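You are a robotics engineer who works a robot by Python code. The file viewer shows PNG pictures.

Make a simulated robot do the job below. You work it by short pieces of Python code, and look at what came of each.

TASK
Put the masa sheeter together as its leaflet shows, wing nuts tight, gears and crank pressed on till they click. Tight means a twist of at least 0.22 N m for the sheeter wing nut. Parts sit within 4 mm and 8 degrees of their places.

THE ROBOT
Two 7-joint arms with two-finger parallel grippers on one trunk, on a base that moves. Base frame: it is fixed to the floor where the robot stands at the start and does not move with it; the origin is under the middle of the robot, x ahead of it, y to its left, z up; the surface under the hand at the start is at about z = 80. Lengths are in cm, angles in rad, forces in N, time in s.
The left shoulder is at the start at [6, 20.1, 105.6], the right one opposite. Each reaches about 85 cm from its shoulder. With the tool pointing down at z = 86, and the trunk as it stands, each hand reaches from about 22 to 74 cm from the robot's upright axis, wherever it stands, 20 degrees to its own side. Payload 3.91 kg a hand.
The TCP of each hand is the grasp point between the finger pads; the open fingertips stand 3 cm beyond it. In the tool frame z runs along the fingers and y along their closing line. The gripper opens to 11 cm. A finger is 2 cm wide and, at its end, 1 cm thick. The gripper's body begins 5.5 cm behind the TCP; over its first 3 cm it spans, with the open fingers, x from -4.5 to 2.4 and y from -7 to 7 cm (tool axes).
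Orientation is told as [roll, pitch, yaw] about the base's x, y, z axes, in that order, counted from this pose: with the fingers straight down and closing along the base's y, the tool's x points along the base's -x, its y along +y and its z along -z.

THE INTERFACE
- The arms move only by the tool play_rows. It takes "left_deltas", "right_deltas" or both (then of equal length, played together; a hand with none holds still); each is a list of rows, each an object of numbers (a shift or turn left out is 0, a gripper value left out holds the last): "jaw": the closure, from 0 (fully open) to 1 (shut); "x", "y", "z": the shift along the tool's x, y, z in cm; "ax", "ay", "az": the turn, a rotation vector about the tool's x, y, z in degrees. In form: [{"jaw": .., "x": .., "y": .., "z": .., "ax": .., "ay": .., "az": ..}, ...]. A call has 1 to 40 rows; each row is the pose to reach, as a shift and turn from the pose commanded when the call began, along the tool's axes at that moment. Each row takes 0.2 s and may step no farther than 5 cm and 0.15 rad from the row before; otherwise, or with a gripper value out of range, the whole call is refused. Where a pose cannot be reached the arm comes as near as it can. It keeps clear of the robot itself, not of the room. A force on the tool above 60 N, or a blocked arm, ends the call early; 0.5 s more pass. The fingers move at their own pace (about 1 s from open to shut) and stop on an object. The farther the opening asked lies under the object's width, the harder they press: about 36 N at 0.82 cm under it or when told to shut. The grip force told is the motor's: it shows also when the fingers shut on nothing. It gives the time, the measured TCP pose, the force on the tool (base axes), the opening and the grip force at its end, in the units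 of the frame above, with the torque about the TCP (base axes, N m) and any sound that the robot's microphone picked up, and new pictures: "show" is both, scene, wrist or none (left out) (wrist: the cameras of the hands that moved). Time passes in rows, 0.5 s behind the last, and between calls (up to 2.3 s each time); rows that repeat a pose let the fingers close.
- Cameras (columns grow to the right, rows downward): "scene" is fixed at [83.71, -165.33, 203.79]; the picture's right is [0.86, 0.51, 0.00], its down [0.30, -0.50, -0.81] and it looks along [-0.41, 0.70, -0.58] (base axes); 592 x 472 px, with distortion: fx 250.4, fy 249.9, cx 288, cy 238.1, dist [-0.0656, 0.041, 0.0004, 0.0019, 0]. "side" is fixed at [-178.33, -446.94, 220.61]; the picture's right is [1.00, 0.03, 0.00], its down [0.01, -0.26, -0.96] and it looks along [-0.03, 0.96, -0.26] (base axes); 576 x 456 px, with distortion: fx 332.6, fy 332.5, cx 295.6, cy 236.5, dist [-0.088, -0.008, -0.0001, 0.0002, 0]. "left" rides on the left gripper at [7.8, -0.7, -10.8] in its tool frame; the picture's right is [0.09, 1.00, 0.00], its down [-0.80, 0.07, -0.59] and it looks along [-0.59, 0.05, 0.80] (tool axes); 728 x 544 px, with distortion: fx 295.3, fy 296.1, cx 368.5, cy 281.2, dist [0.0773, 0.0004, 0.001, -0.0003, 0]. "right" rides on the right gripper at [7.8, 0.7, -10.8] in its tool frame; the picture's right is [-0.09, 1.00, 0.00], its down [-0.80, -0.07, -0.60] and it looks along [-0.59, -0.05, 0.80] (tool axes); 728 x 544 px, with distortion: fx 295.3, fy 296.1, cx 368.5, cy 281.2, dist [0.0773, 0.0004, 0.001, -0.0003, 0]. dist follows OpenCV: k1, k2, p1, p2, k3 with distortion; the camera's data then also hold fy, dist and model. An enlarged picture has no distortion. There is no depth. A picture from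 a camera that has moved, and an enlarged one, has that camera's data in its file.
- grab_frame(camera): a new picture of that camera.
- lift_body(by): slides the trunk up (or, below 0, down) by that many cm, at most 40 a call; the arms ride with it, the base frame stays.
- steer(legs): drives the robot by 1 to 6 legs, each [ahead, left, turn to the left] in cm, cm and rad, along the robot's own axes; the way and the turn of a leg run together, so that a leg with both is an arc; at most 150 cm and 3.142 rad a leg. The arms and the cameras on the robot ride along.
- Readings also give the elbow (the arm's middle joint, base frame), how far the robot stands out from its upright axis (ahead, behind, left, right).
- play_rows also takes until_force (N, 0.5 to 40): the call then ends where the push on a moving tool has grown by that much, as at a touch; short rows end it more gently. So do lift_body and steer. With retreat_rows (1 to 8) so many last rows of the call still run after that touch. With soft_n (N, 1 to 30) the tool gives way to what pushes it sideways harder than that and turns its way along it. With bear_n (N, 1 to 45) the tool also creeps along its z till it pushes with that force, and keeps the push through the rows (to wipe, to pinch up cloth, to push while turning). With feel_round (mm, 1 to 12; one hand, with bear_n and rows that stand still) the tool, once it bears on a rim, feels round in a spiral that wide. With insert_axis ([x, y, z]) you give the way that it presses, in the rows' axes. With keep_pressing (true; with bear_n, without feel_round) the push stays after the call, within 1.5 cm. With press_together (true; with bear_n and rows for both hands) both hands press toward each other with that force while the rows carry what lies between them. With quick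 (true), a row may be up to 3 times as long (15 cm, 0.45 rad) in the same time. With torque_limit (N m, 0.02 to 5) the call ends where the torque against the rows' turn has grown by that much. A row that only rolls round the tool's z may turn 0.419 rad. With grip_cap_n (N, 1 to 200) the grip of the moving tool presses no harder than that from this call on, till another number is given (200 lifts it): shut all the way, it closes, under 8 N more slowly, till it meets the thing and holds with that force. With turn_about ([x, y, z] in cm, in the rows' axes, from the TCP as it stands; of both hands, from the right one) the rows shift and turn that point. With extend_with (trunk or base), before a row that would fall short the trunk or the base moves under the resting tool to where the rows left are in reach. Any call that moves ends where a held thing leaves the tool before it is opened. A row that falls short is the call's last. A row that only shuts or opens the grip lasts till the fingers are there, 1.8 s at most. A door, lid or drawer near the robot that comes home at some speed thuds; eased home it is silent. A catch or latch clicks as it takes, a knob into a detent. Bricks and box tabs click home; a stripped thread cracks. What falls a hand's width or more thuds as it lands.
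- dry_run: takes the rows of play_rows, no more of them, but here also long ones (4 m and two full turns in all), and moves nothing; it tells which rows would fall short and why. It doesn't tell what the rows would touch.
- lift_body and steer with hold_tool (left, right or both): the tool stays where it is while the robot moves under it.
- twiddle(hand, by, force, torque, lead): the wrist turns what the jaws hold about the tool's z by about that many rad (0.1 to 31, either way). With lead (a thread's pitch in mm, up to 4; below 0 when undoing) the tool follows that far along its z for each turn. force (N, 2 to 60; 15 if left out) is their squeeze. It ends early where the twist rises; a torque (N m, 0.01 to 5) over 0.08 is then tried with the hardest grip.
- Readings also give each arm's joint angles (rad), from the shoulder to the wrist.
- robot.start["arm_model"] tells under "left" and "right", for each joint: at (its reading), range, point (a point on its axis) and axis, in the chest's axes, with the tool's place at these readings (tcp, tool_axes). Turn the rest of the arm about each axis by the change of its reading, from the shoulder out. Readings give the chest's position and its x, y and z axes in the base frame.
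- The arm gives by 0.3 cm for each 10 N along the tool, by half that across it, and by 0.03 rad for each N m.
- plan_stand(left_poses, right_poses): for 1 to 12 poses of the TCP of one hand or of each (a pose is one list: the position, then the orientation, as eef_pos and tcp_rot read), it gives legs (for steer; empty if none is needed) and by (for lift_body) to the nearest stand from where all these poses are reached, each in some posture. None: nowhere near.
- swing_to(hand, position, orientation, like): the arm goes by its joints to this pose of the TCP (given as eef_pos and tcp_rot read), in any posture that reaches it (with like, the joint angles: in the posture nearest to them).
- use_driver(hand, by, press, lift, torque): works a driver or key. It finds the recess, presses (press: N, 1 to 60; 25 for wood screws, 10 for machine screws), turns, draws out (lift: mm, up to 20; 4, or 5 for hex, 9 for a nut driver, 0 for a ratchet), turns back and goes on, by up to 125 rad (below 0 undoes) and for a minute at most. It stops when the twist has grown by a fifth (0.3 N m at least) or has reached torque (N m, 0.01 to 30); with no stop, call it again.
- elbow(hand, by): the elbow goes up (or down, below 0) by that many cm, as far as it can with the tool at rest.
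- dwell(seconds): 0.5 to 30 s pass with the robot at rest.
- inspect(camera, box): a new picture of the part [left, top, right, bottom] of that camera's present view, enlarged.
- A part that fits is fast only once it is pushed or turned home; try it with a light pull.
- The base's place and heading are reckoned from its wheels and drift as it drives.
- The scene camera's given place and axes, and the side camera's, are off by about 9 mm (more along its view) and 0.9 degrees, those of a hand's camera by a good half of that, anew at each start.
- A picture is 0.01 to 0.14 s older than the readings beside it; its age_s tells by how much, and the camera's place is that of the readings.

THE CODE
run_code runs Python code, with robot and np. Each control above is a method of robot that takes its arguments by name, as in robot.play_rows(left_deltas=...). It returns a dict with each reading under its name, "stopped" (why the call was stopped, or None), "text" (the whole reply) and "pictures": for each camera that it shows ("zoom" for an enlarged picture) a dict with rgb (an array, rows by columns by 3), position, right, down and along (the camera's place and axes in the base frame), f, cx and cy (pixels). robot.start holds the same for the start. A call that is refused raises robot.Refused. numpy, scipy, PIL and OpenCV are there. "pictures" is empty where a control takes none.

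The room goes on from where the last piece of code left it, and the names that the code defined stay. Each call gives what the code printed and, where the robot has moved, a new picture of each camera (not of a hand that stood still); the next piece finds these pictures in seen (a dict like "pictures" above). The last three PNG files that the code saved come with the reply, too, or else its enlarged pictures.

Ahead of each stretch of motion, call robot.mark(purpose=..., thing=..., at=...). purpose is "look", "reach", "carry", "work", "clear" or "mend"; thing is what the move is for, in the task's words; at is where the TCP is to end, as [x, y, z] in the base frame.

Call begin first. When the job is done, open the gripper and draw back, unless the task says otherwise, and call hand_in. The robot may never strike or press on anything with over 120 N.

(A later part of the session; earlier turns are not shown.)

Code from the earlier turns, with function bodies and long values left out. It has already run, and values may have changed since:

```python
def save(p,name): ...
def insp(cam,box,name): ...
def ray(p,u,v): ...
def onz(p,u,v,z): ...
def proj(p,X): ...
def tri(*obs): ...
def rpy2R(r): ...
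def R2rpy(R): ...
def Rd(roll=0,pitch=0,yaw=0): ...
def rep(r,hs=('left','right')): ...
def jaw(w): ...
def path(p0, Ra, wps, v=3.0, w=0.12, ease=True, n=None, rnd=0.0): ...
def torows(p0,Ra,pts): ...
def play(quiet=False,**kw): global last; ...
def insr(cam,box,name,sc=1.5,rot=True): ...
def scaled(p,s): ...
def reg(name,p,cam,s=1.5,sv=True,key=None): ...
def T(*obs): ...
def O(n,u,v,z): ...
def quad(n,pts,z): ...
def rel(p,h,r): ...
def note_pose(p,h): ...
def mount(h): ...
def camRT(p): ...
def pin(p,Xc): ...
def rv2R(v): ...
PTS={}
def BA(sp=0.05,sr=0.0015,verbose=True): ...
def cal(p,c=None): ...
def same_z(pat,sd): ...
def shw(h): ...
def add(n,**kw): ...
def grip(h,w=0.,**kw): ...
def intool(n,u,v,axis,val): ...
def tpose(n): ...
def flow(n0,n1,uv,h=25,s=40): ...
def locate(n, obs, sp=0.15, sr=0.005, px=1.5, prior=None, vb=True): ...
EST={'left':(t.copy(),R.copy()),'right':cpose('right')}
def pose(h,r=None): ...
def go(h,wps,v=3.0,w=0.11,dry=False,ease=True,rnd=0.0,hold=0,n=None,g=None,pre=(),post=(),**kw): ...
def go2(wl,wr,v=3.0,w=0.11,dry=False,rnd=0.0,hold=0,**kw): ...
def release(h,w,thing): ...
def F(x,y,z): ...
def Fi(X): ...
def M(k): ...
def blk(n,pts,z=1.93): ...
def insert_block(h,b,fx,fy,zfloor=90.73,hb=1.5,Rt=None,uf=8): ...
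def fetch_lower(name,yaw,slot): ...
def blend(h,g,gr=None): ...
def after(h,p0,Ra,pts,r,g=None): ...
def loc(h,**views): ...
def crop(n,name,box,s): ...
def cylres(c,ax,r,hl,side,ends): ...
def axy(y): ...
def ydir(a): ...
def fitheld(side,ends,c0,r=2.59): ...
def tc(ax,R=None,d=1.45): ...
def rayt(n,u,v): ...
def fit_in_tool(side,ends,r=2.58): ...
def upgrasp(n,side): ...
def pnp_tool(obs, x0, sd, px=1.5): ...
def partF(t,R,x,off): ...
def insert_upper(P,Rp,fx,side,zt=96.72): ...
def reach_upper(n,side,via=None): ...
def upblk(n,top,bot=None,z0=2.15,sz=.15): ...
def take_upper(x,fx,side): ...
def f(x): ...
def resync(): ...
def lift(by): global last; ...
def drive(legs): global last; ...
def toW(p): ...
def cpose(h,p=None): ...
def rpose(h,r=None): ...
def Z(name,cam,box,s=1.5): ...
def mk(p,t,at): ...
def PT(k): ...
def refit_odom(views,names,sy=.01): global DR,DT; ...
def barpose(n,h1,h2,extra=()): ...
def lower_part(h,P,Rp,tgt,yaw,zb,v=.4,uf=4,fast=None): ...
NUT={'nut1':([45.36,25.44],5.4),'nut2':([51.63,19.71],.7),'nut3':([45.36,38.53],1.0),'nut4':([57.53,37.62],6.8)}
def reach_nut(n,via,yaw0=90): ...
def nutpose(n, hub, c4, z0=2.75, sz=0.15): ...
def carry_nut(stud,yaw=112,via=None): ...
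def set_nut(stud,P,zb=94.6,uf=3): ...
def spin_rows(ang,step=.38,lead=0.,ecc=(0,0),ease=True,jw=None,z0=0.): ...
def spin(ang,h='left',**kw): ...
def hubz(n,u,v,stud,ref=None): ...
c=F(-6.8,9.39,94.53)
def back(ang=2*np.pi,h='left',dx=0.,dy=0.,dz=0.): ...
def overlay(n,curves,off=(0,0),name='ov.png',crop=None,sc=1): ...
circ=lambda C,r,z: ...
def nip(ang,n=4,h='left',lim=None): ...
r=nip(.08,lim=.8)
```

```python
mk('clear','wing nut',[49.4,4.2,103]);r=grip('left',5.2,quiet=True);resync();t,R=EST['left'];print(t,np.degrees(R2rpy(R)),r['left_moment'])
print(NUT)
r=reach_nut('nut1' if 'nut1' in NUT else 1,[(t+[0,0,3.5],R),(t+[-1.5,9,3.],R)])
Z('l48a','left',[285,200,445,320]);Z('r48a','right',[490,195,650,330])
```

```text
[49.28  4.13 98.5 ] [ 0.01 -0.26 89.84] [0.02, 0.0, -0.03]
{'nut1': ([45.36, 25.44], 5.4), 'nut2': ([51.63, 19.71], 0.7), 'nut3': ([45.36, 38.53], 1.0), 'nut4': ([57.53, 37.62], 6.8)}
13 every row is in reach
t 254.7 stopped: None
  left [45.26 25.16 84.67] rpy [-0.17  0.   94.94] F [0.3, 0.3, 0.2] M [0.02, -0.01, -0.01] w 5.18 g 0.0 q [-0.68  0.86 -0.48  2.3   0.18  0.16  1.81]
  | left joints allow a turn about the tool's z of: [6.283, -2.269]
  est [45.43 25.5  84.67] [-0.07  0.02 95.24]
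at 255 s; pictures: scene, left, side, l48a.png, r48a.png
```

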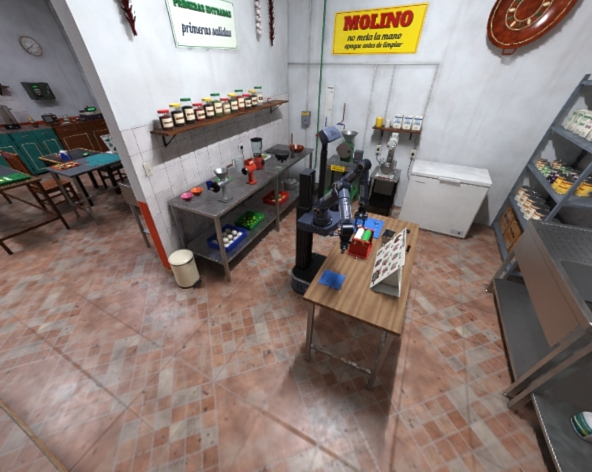

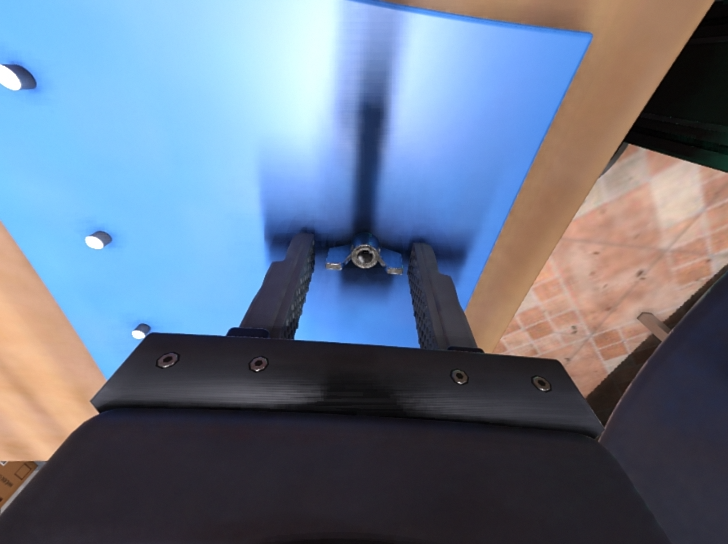

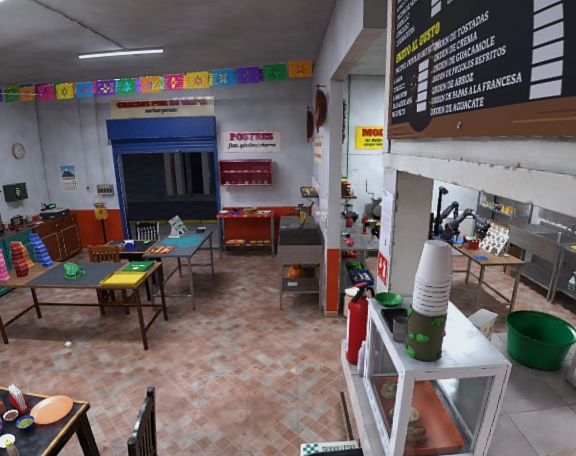

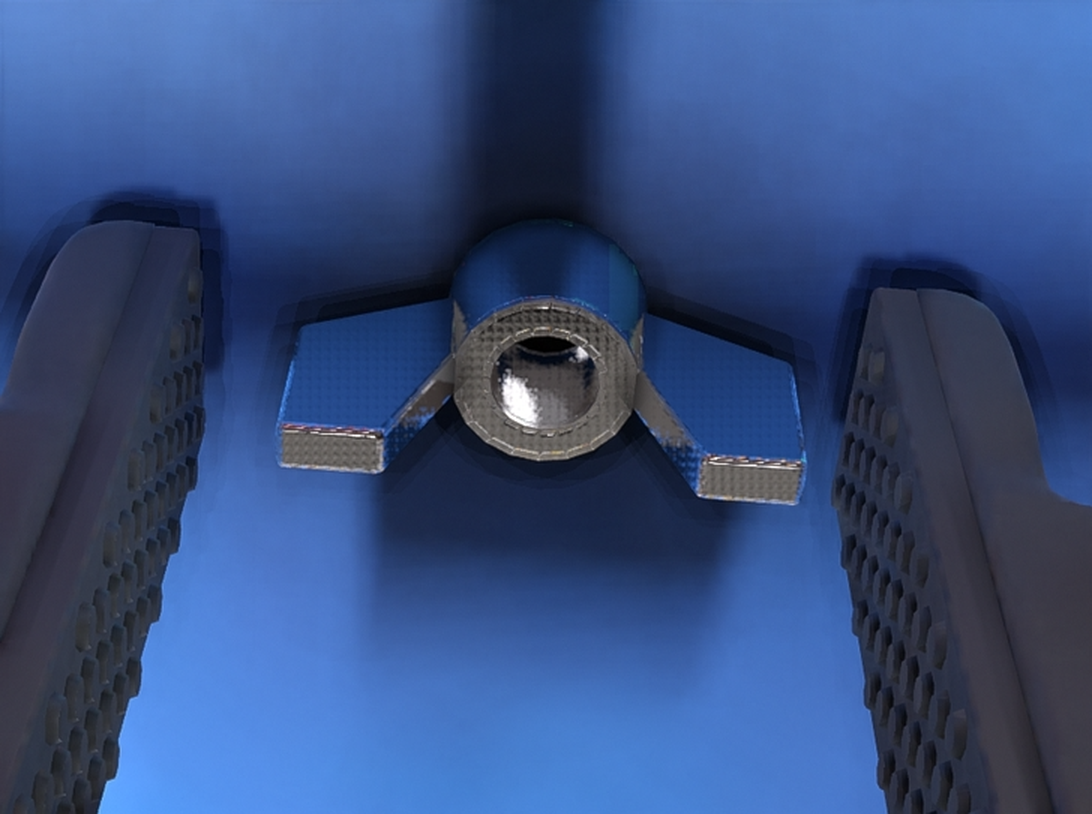

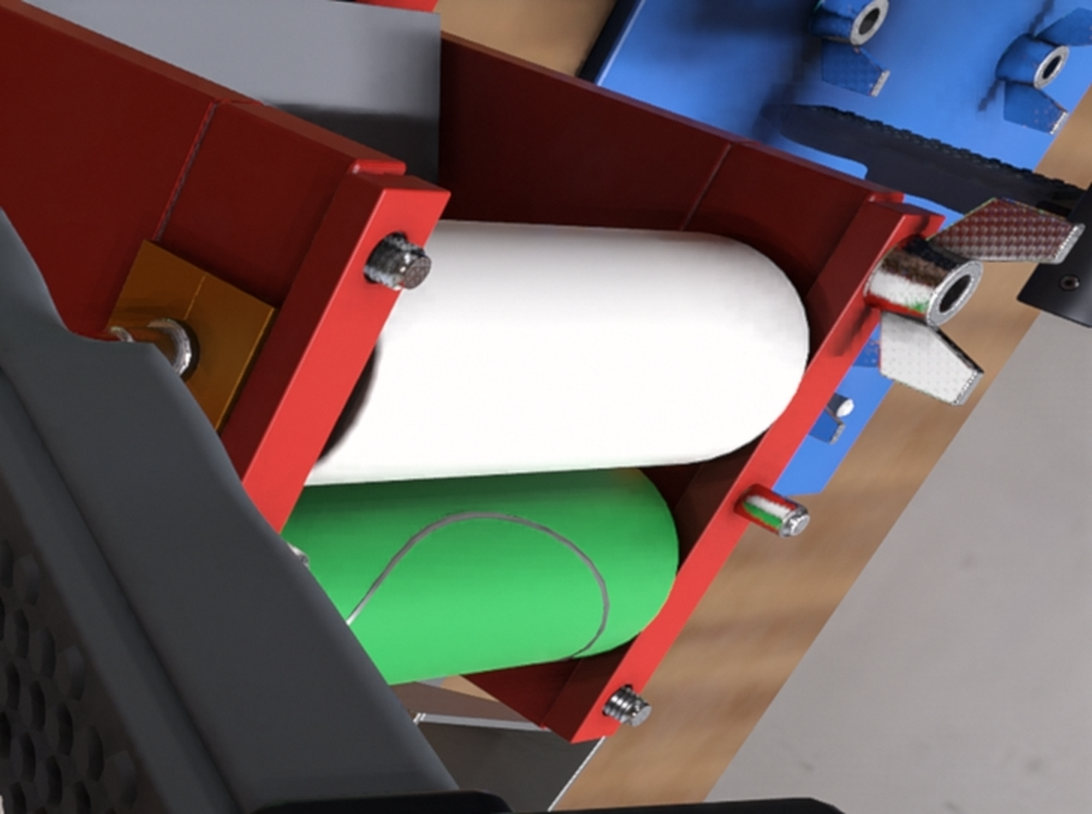

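```python
x=nutpose('l48a',(545,383),[(281,428),(278,467),(803,464),(799,503)])
for s in ['sLB','sRF','sRB']:
    S=M(s);hv=np.array([S[0],S[1],99.75]);t,R=EST['left']
    for yaw in (100,110,120):
        Rt=Rd(0,0,yaw);pts=[(t+[0,0,15],R,None),(hv,Rt,None)]+[(hv-[0,0,1.2],Rd(0,0,yaw-a),None) for a in (0,90,180,270,360,385)]
        d=robot.dry_run(left_deltas=torows(t,R,pts));print(s,yaw,d['text'][:300])
```

```text
part in tool [-0.1   0.13  2.84] [-0.06  0.93 -0.92] res [-0.4  2.3 -1.8 -2.6  1.8  1.5  2.  -2.1 -1.6  1.1]
sLB 100 left hand would fall short: row 6, 7 (row 6: joint 7 at its end (1 is at the shoulder); short by 0.1 cm and 0.192 rad; another posture of the arm reaches the last pose; with extend_with the robot looks for a place from which the rows are in reach)
sLB 110 left hand would fall short: row 6, 7 (row 6: the arm would meet the other arm; short by 0.0 cm and 0.401 rad; another posture of the arm reaches the last pose; with extend_with the robot looks for a place from which the rows are in reach)
sLB 120 left hand would fall short: row 6, 7 (row 6: joint 7 at its end (1 is at the shoulder); short by 0.0 cm and 0.576 rad; another posture of the arm reaches the last pose; with extend_with the robot looks for a place from which the rows are in reach)
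sRF 100 left hand would fall short: row 6, 7 (row 6: the arm would meet the other arm; short by 0.0 cm and 0.803 rad; another posture of the arm reaches the last pose; with extend_with the robot looks for a place from which the rows are in reach)
sRF 110 left hand would fall short: row 6, 7 (row 6: the arm would meet the other arm; short by 0.0 cm and 0.977 rad; another posture of the arm reaches the last pose; with extend_with the robot looks for a place from which the rows are in reach)
sRF 120 left hand would fall short: row 6, 7 (row 6: the arm would meet the other arm; short by 0.0 cm and 1.152 rad; another posture of the arm reaches the last pose; with extend_with the robot looks for a place from which the rows are in reach)
sRB 100 left hand would fall short: row 6, 7 (row 6: joint 7 at its end (1 is at the shoulder); short by 0.0 cm and 0.855 rad; another posture of the arm reaches the last pose; with extend_with the robot looks for a place from which the rows are in reach)
sRB 110 left hand would fall short: row 6, 7 (row 6: joint 7 at its end (1 is at the shoulder); short by 0.1 cm and 1.03 rad; another posture of the arm reaches the last pose; with extend_with the robot looks for a place from which the rows are in reach)
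sRB 120 left hand would fall short: row 6, 7 (row 6: joint 7 at its end (1 is at the shoulder); short by 0.1 cm and 1.204 rad; another posture of the arm reaches the last pose; with extend_with the robot looks for a place from which the rows are in reach)
at 255 s; pictures: scene, side
```

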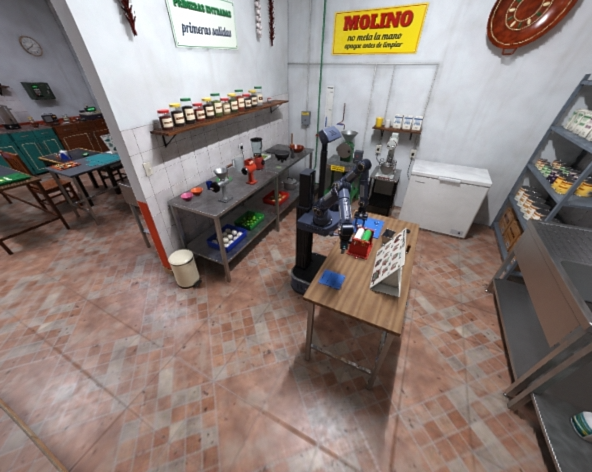

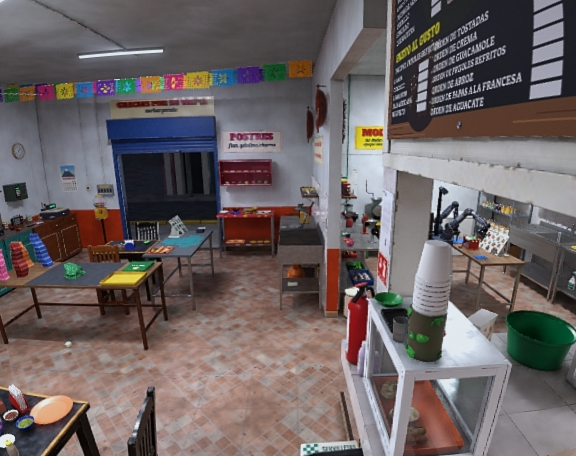

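```python
def dry_spin(s,yaw,tot=388):
    S=M(s);hv=np.array([S[0],S[1],99.75]);t,R=EST['left'];y0=np.degrees(R2rpy(R))[2]
    rows=torows(t,R,[(t+[0,0,15],R,None),(hv,Rd(0,0,yaw),None)])
    b=torows(t,R,[(hv-[0,0,1.2],R,None)])[0]
    for a in (0,90,180,270,330,360,tot): rows.append(dict(x=b['x'],y=b['y'],z=b['z'],az=float(y0-yaw+a)))
    d=robot.dry_run(left_deltas=rows);print(s,yaw,d['text'][:260])
for s,ys in [('sLB',(120,130,140)),('sRF',(95,105,115,125)),('sRB',(95,105,115,125))]:
    for y in ys: dry_spin(s,y)
```

```text
sLB 120 left hand would fall short: row 9 (row 9: joint 7 at its end (1 is at the shoulder); short by 0.0 cm and 0.314 rad; another posture of the arm reaches the last pose; with extend_with the robot looks for a place from which the rows are in reach)
sLB 130 left hand would fall short: row 9 (row 9: joint 7 at its end (1 is at the shoulder); short by 0.1 cm and 0.14 rad; another posture of the arm reaches the last pose; with extend_with the robot looks for a place from which the rows are in reach)
sLB 140 every row is in reach
sRF 95 left hand would fall short: row 8, 9 (row 8: joint 7 at its end (1 is at the shoulder); short by 0.0 cm and 0.052 rad; another posture of the arm reaches the last pose; with extend_with the robot looks for a place from which the rows are in reach)
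sRF 105 left hand would fall short: row 9 (row 9: joint 7 at its end (1 is at the shoulder); short by 0.1 cm and 0.367 rad; another posture of the arm reaches the last pose; with extend_with the robot looks for a place from which the rows are in reach)
sRF 115 left hand would fall short: row 9 (row 9: joint 7 at its end (1 is at the shoulder); short by 0.2 cm and 0.192 rad; another posture of the arm reaches the last pose; with extend_with the robot looks for a place from which the rows are in reach)
sRF 125 every row is in reach
sRB 95 left hand would fall short: row 8, 9 (row 8: joint 7 at its end (1 is at the shoulder); short by 0.0 cm and 0.489 rad; another posture of the arm reaches the last pose; with extend_with the robot looks for a place from which the rows are in reach)
sRB 105 left hand would fall short: row 8, 9 (row 8: joint 7 at its end (1 is at the shoulder); short by 0.0 cm and 0.314 rad; another posture of the arm reaches the last pose; with extend_with the robot looks for a place from which the rows are in reach)
sRB 115 left hand would fall short: row 8, 9 (row 8: joint 7 at its end (1 is at the shoulder); short by 0.1 cm and 0.14 rad; another posture of the arm reaches the last pose; with extend_with the robot looks for a place from which the rows are in reach)
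sRB 125 left hand would fall short: row 9 (row 9: joint 7 at its end (1 is at the shoulder); short by 0.0 cm and 0.454 rad; another posture of the arm reaches the last pose; with extend_with the robot looks for a place from which the rows are in reach)
at 255 s; pictures: scene, side
```

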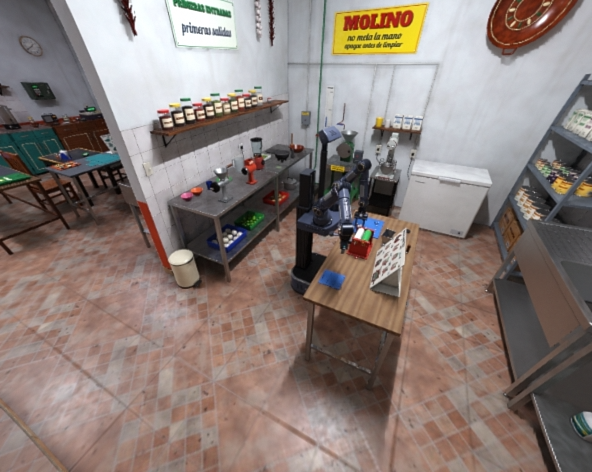

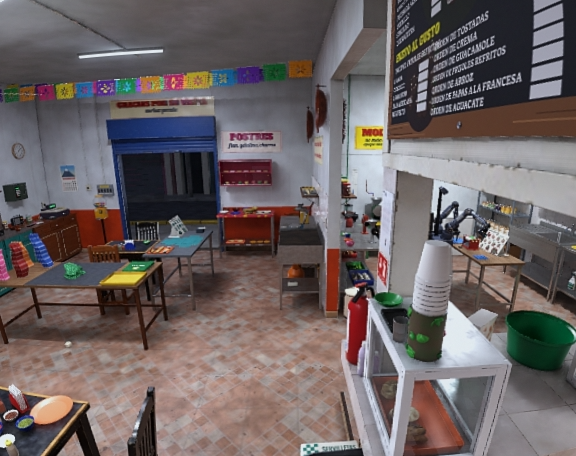

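```python
def carry_nut(stud,yaw=112,via=None,sh=(0,0)):
    t,R=EST['left']
    r=play(left_deltas=[dict(x=float(sh[0]),y=float(sh[1]),jaw=jaw(4.6)),dict(x=float(sh[0]),y=float(sh[1]),jaw=jaw(2.8))],quiet=True);print('w',r['left_gripper_width'],r['left_grasp_force']);assert 3.75<r['left_gripper_width']<4.1
    EST['left']=(t+R@[sh[0],sh[1],0],R)
    S=M(stud);hv=np.array([S[0],S[1],99.75]);Rt=Rd(0,0,yaw);mk('carry','wing nut',hv-[0,0,.6]);t,R=EST['left']
    wp=[(t+[0,0,12],R)]+(via or [])+[(hv+[0,1.2,1.6],Rt),(hv,Rt)]
    d=go('left',wp,v=3.,rnd=.8,dry=True);assert 'every row' in d['text']
    return go('left',wp,v=3.,rnd=.8)
r=carry_nut('sLB',150,via=[([55,14,103],Rd(0,0,132))],sh=(-.08,.12))
Z('l49a','left',[285,200,445,320]);Z('l49b','left',[250,60,570,300]);Z('r49a','right',[560,290,620,335])
```

```text
w 3.87 36.0
16 every row is in reach
t 259.1 stopped: None
  left [60.45  4.36 99.79] rpy [  0.34   0.17 150.  ] F [0.9, 0.3, -0.5] M [0.04, 0.0, 0.02] w 3.87 g 36.1 q [-1.13  1.12 -0.87  1.34  0.52  1.15  2.92]
  | left joints allow a turn about the tool's z of: [6.283, -0.349]
  est [60.71  4.7  99.76] [  0.1    0.06 150.04]
at 259 s; pictures: scene, left, side, l49a.png, l49b.png, r49a.png
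```

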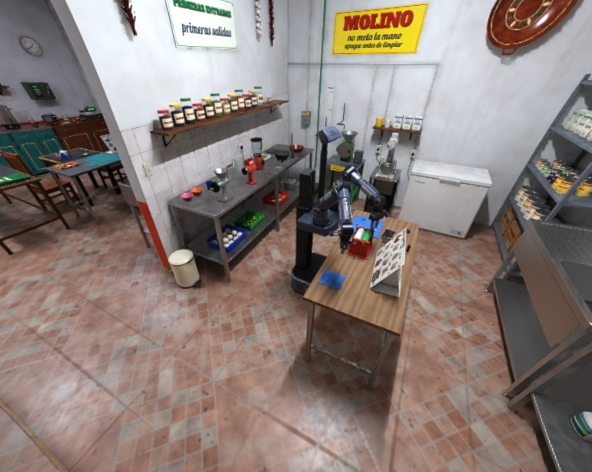

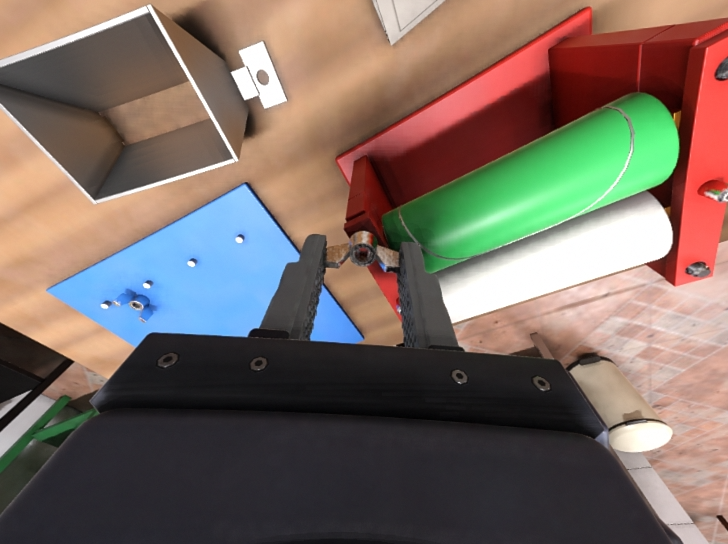

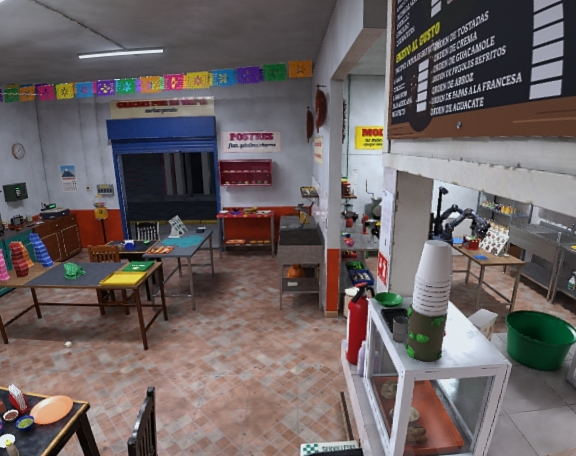

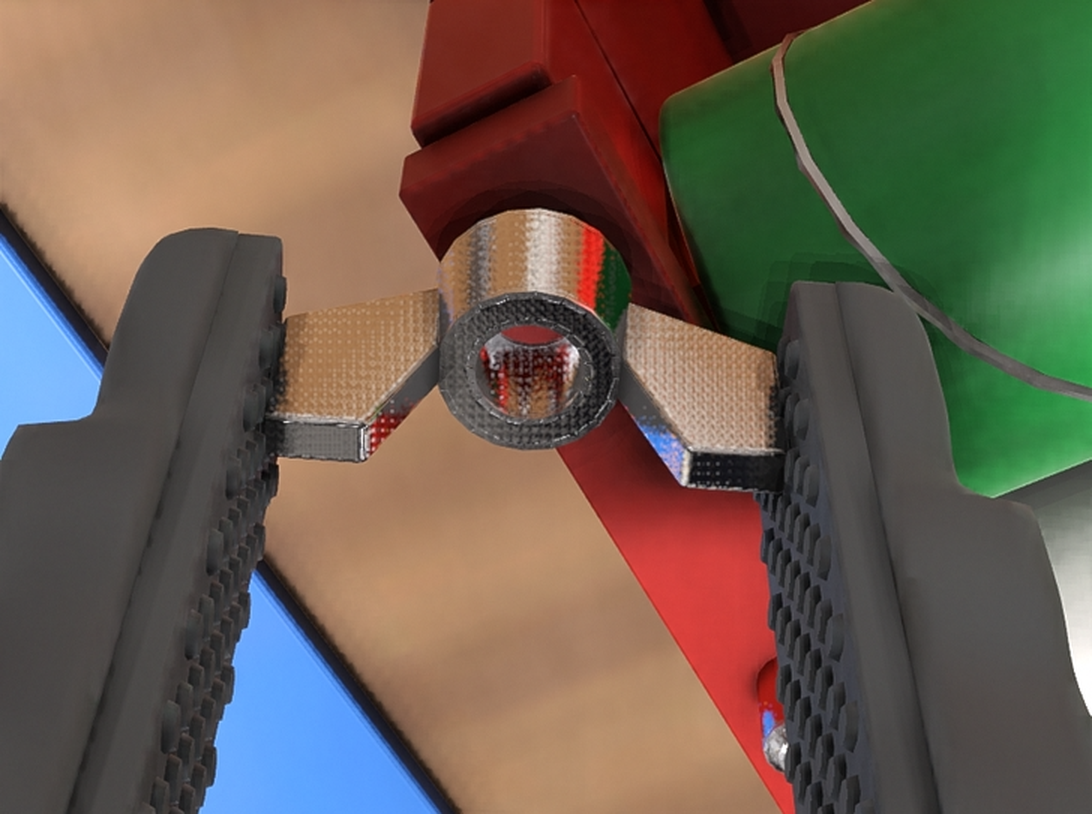

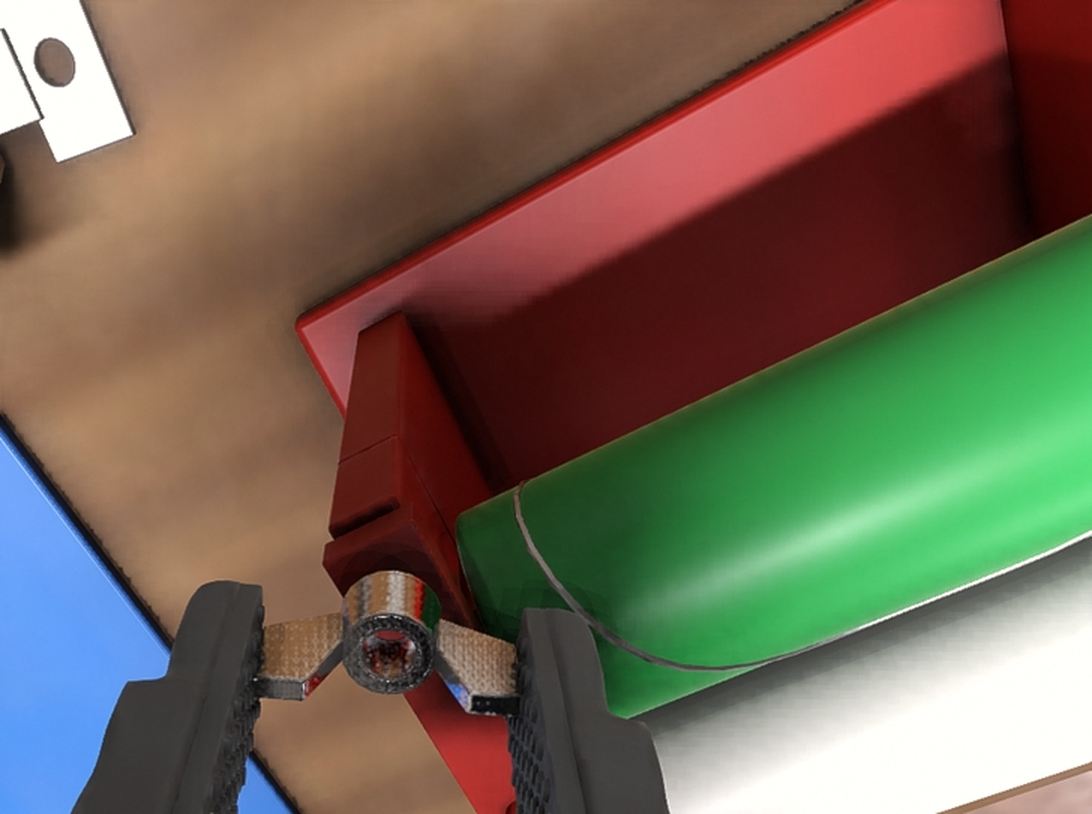

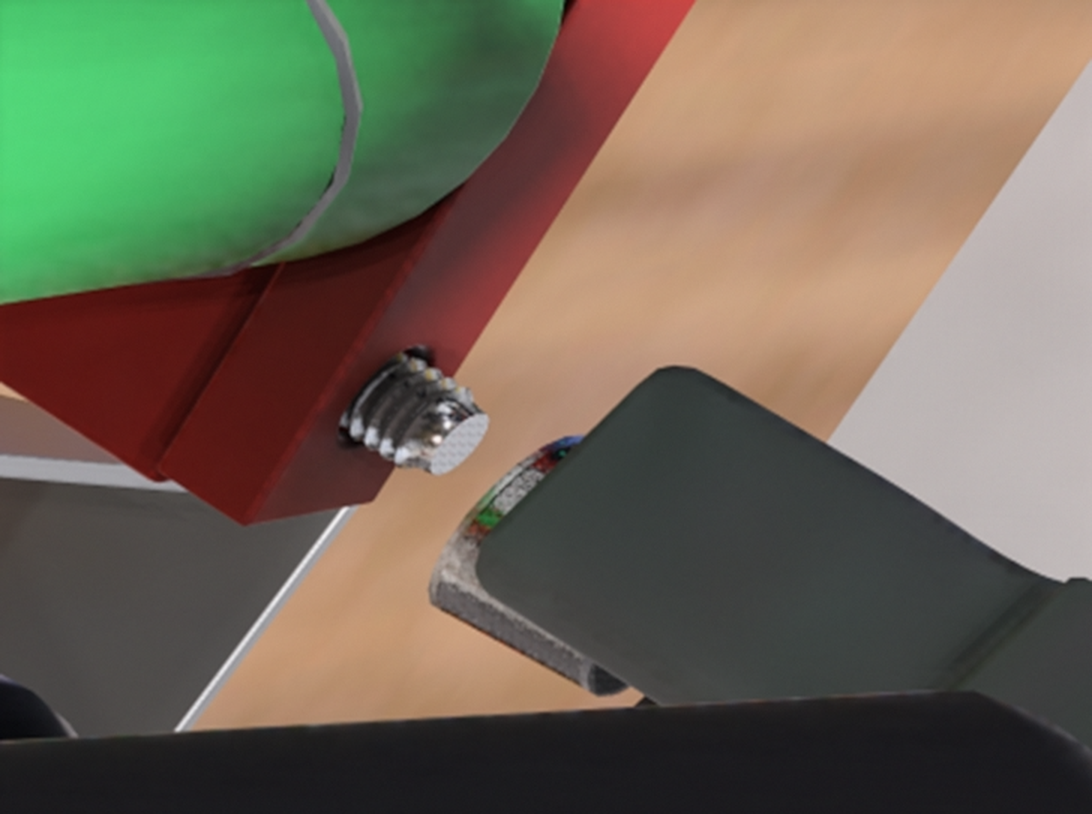

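```python
Z('l49c','left',[590,150,728,300]);Z('l49d','left',[90,170,290,330])
print({k:np.round(v,2) for k,v in PTS.items()})
for k in ['sRF','sRB']: print(k,proj(cal('l49c'),[M(k)]))
for k in ['peg1','peg2','peg3','peg4','matFR']: print(k,proj(cal('l49d'),[PTS[k]]))
print(proj(cal('l49a'),[F(6.8,9.39,94.53),F(6.8,7.6,94.53)]))
```

```text
{'Lo1': array([48.  ,  4.74, 93.72]), 'Li1': array([48.09,  3.47, 93.72]), 'Lo2': array([51.02,  4.91, 93.75]), 'Li2': array([51.1 ,  3.61, 93.74]), 'Lo3': array([53.61,  5.01, 93.71]), 'Li3': array([53.67,  3.73, 93.72]), 'Lo4': array([56.31,  5.17, 93.73]), 'Li4': array([56.37,  3.86, 93.75]), 'Lo5': array([58.91,  5.27, 93.72]), 'Li5': array([58.96,  3.99, 93.73]), 'Ri3': array([ 54.39, -11.94,  93.72]), 'Ro3': array([ 54.48, -13.25,  93.72]), 'Ri4': array([ 57.08, -11.79,  93.74]), 'Ro4': array([ 57.17, -13.12,  93.73]), 'Ri5': array([ 59.66, -11.68,  93.73]), 'Ro5': array([ 59.77, -13.01,  93.72]), 'Ri6': array([ 62.69, -11.57,  93.73]), 'Ri2': array([ 51.79, -12.04,  93.74]), 'sLF': array([49.38,  4.19, 95.17]), 'sRB': array([ 61.34, -12.3 ,  95.18]), 'sLB': array([60.62,  4.7 , 95.18]), 'chRF': array([ 48.26, -12.1 ,  83.05]), 'chRB': array([ 58.69, -11.6 ,  88.57]), 'chLF': array([47.56,  3.33, 83.  ]), 'Lfloor3': array([53.65,  3.77, 90.83]), 'lo2a': array([51.67, 26.24, 82.23]), 'lo2b': array([51.56, 28.33, 82.23]), 'lo2c': array([54.76, 28.49, 82.23]), 'lo2d': array([54.86, 26.4 , 82.24]), 'lo1a': array([55.69, 21.65, 82.22]), 'lo1b': array([55.58, 23.73, 82.22]), 'lo1d': array([58.87, 21.81, 82.23]), 'lo3a': array([54.42, 30.43, 82.24]), 'lo3b': array([54.29, 32.52, 82.23]), 'lo3c': array([57.46, 32.77, 82.23]), 'lo4a': array([52.3 , 41.18, 82.23]), 'lo4b': array([51.91, 43.23, 82.23]), 'lo4c': array([55.06, 43.85, 82.23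]), 'lo4d': array([55.43, 41.78, 82.24]), 'up2a': array([44.75, 30.34, 82.23]), 'up2b': array([44.95, 32.43, 82.23]), 'up2c': array([48.1 , 32.13, 82.23]), 'up2d': array([47.92, 30.05, 82.23]), 'up4a': array([46.67, 41.54, 82.23]), 'up4b': array([46.57, 43.63, 82.23]), 'up4c': array([49.75, 43.79, 82.22]), 'up4d': array([49.84, 41.71, 82.24]), 'up4bot': array([49.85, 41.73, 80.76]), 'up3c': array([43.93, 43.85, 82.23]), 'up3d': array([44.06, 41.75, 82.24]), 'peg1': array([59.76, 20.67, 81.38]), 'peg2': array([59.43, 27.65, 81.37]), 'peg3': array([59.12, 34.64, 81.37]), 'peg4': array([58.73, 41.61, 81.37]), 'nut2': array([51.59, 19.73, 81.93]), 'nut3': array([45.35, 38.5 , 81.93]), 'nut4': array([57.49, 37.57, 81.95]), 'matFR': array([64.32, 16.47, 80.75]), 'bolt': array([54.84,  7.92, 80.58]), 'hopH1': array([70.63,  9.55, 80.34]), 'boltR': array([ 55.99, -16.02,  80.53]), 'up1a': array([41.89, 18.16, 82.23]), 'up1b': array([41.48, 20.2 , 82.23]), 'up1c': array([44.59, 20.83, 82.23]), 'up1d': array([45.  , 18.78, 82.23]), 'nut1': array([45.36, 25.44, 81.93]), 'gear1': array([41.15, -3.66, 81.15])}
sRF [[820.46 667.39]]
sRB [[ 963.53 -393.03]]
peg1 [[762.4  353.04]]
peg2 [[529.4  475.46]]
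peg3 [[319.65 584.76]]
peg4 [[133.93 685.12]]
matFR [[793.52  74.53]]
[[385.82 183.92]
 [565.44  97.79]]
at 259 s; pictures: l49c.png, l49d.png
```

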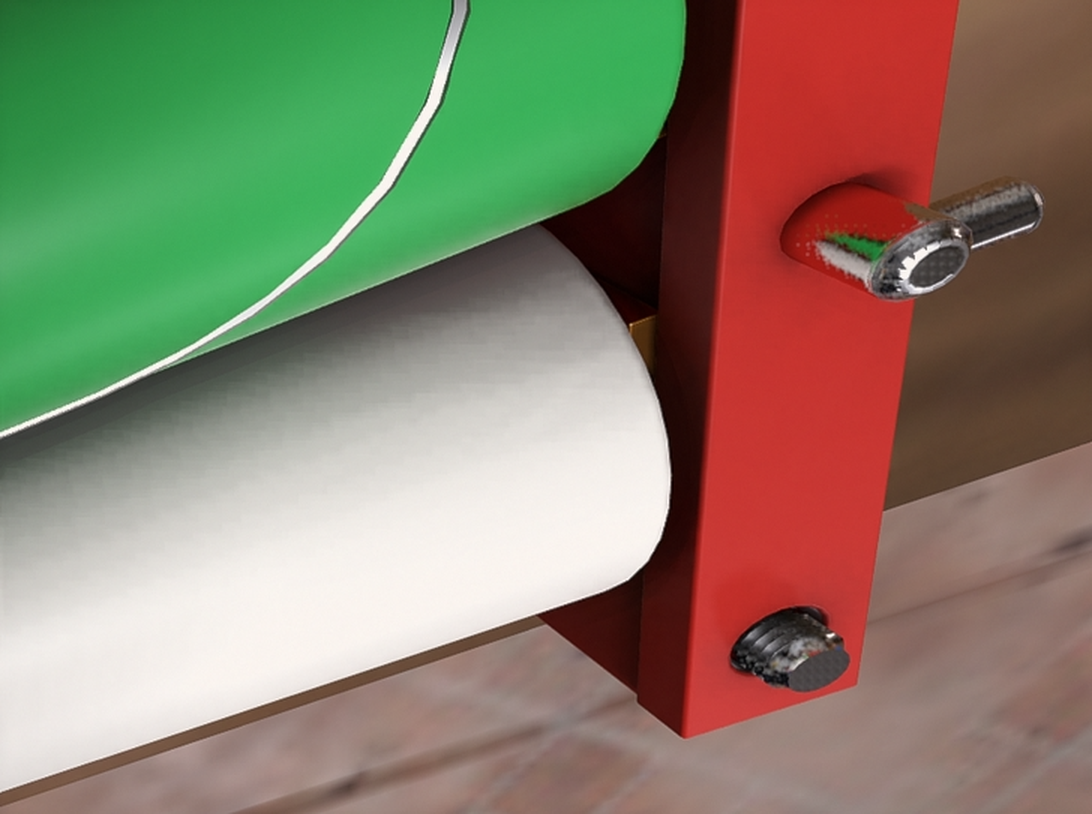

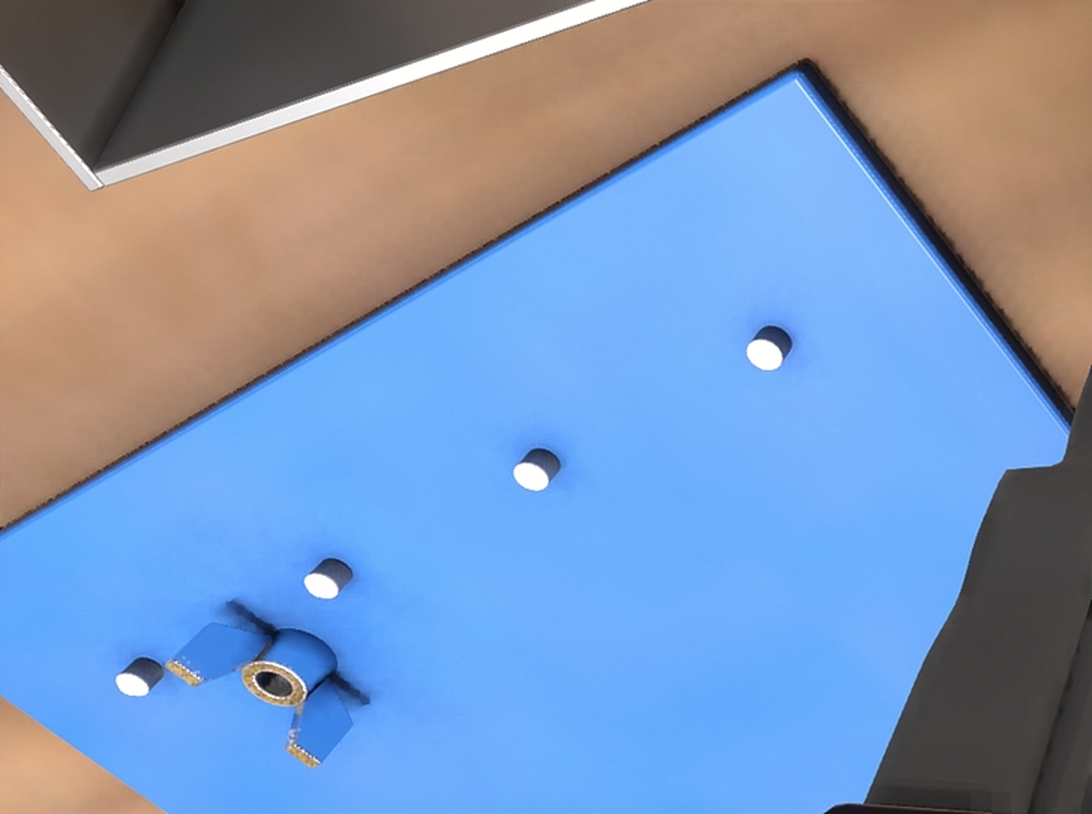

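```python
PTS.update(bLBo=F(6.8,9.39,94.53),bLBi=F(6.8,7.6,94.53),bLFo=F(-6.8,9.39,94.53),bLFi=F(-6.8,7.6,94.53))
t,R=loc('left',l49a=dict(bLBo=(399,195),bLBi=(577,112)),l49b=dict(hopH1=(55,62)),l49c=dict(sRF=(819,671)),l49d=dict(peg1=(765,355),peg2=(531,476),peg3=(322,585),peg4=(133,684),nut4=(274,683)))
x=nutpose('l49a',(530,371),[(267,418),(267,457),(781,454),(781,493)],z0=2.84,sz=.03)
P=t+R@[x[0],x[1],x[2]+1.2];print(P,M('sLB'))
print(O('l49c',686,738,94.53),Fi(O('l49c',686,738,94.53)),Fi(O('l49c',857,685,94.53)))
```

```text
corr [ 0.24  0.08 -0.06] [-0.03  0.36  0.07] res px [-0.7 -0.   1.  -2.5 -1.5 -0.3 -0.5  2.5 -0.3 -1.2  0.2  0.  -1.1  0.1  1.6  1.4  1.   1.3] 
 tool [60.95  4.72 99.73] [  0.47  -0.14 150.18]
 in frame [ 5.93  8.52 99.73]
part in tool [-0.07  0.01  2.93] [-0.53  1.43 -1.24] res [ 0.   4.1 -3.6 -2.6 -2.4  1.2  6.5 -2.1 -0.6  0.8]
[60.85  4.72 95.6 ] [60.65  4.69 95.16]
[ 48.96 -12.05  94.53] [-6.8  -7.68 94.53] [-6.81 -9.44 94.53]
at 259 s; pictures: none, as the robot has not moved
```

```python
P=t+R@[-.03,0,4.04];print(P)
set_nut('sLB',P)
Z('l50a','left',[285,200,445,320]);Z('r50a','right',[560,290,620,335])
```

```text
[60.89  4.71 95.69]
stopped stopped in row 7 (left hand):  tcp z 99.04 nut base z 95.0 F [-2.2, 0.8, -0.5] M [0.06, 0.01, -0.04]
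at 261 s; pictures: scene, left, side, l50a.png, r50a.png
```

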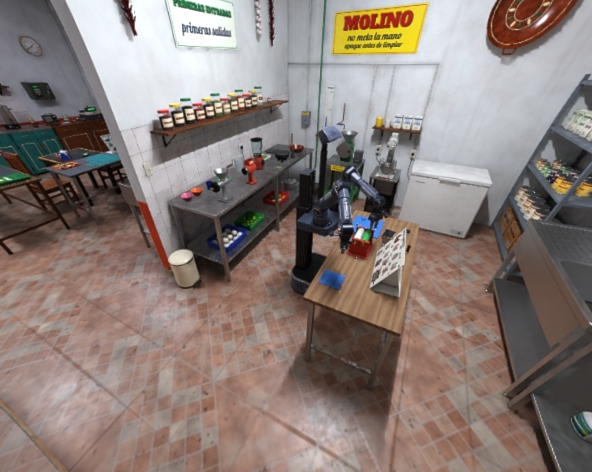

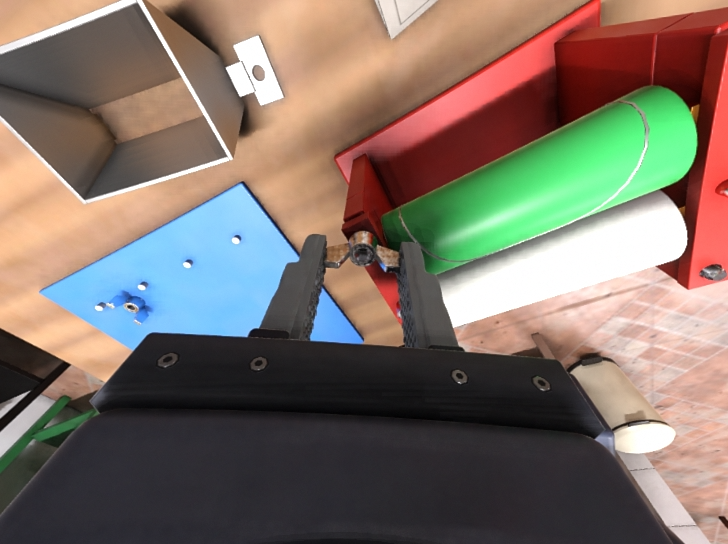

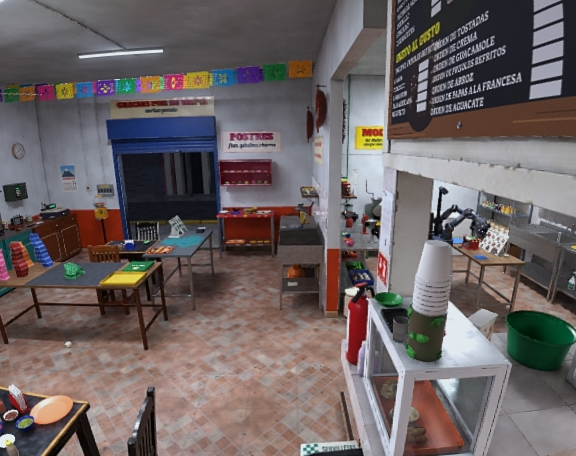

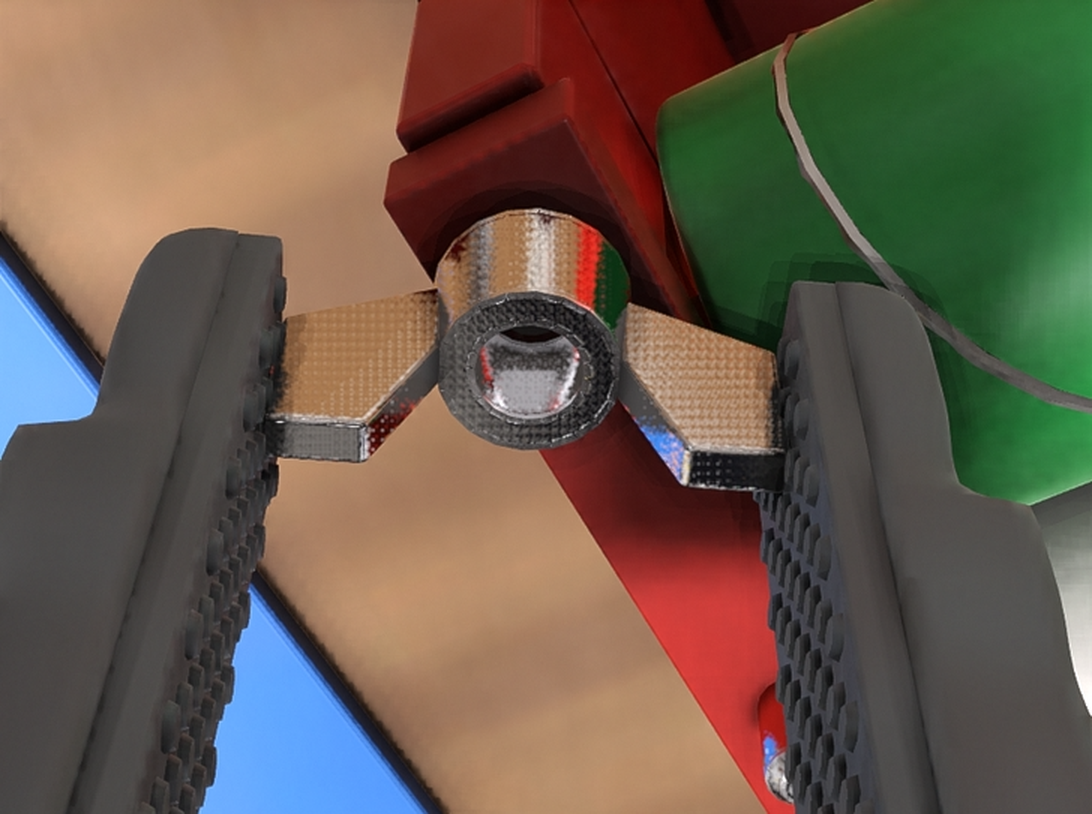

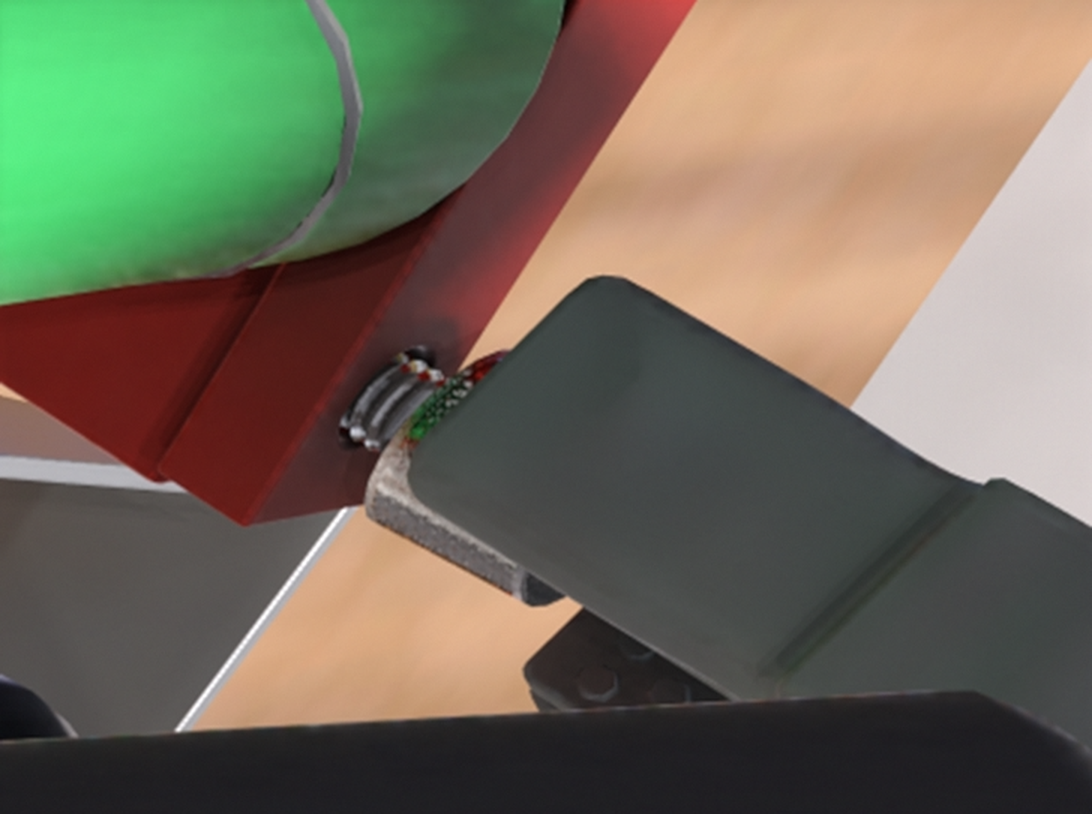

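```python
def hubloc(n,hub,stud,**pts):
    t,R=loc('left',**{n:pts});z=hubz(n,*hub,stud);return z
z0=hubloc('l50a',(530,371),'sLB',bLBo=(384,205),bLBi=(568,119))
mk('work','wing nut',EST['left'][0]-[0,0,.5])
r=spin(2*np.pi,lead=.125,bear_n=3,torque_limit=.2)
Z('l51a','left',[285,200,445,320]);Z('r51a','right',[560,290,620,335])
```

```text
corr [0.23 0.   0.09] [ 0.09 -0.15  0.  ] res px [-1.   1.   0.9 -1. ] 
 tool [60.68  4.72 99.1 ] [  0.03   0.12 150.15]
 in frame [ 5.66  8.53 99.1 ]
z 96.18 miss px 4.3 off [0. 0.]
t 265.2 stop None | pos [60.12, 4.34, 98.92] yaw 149.4 q7 -2.555 F [-1.8, 1.3, 2.1] M [-0.01, 0.02, 0.01] w 3.87
  | left joints allow a turn about the tool's z of: [0.524, -6.283]
at 265 s; pictures: scene, side, l51a.png, r51a.png
```

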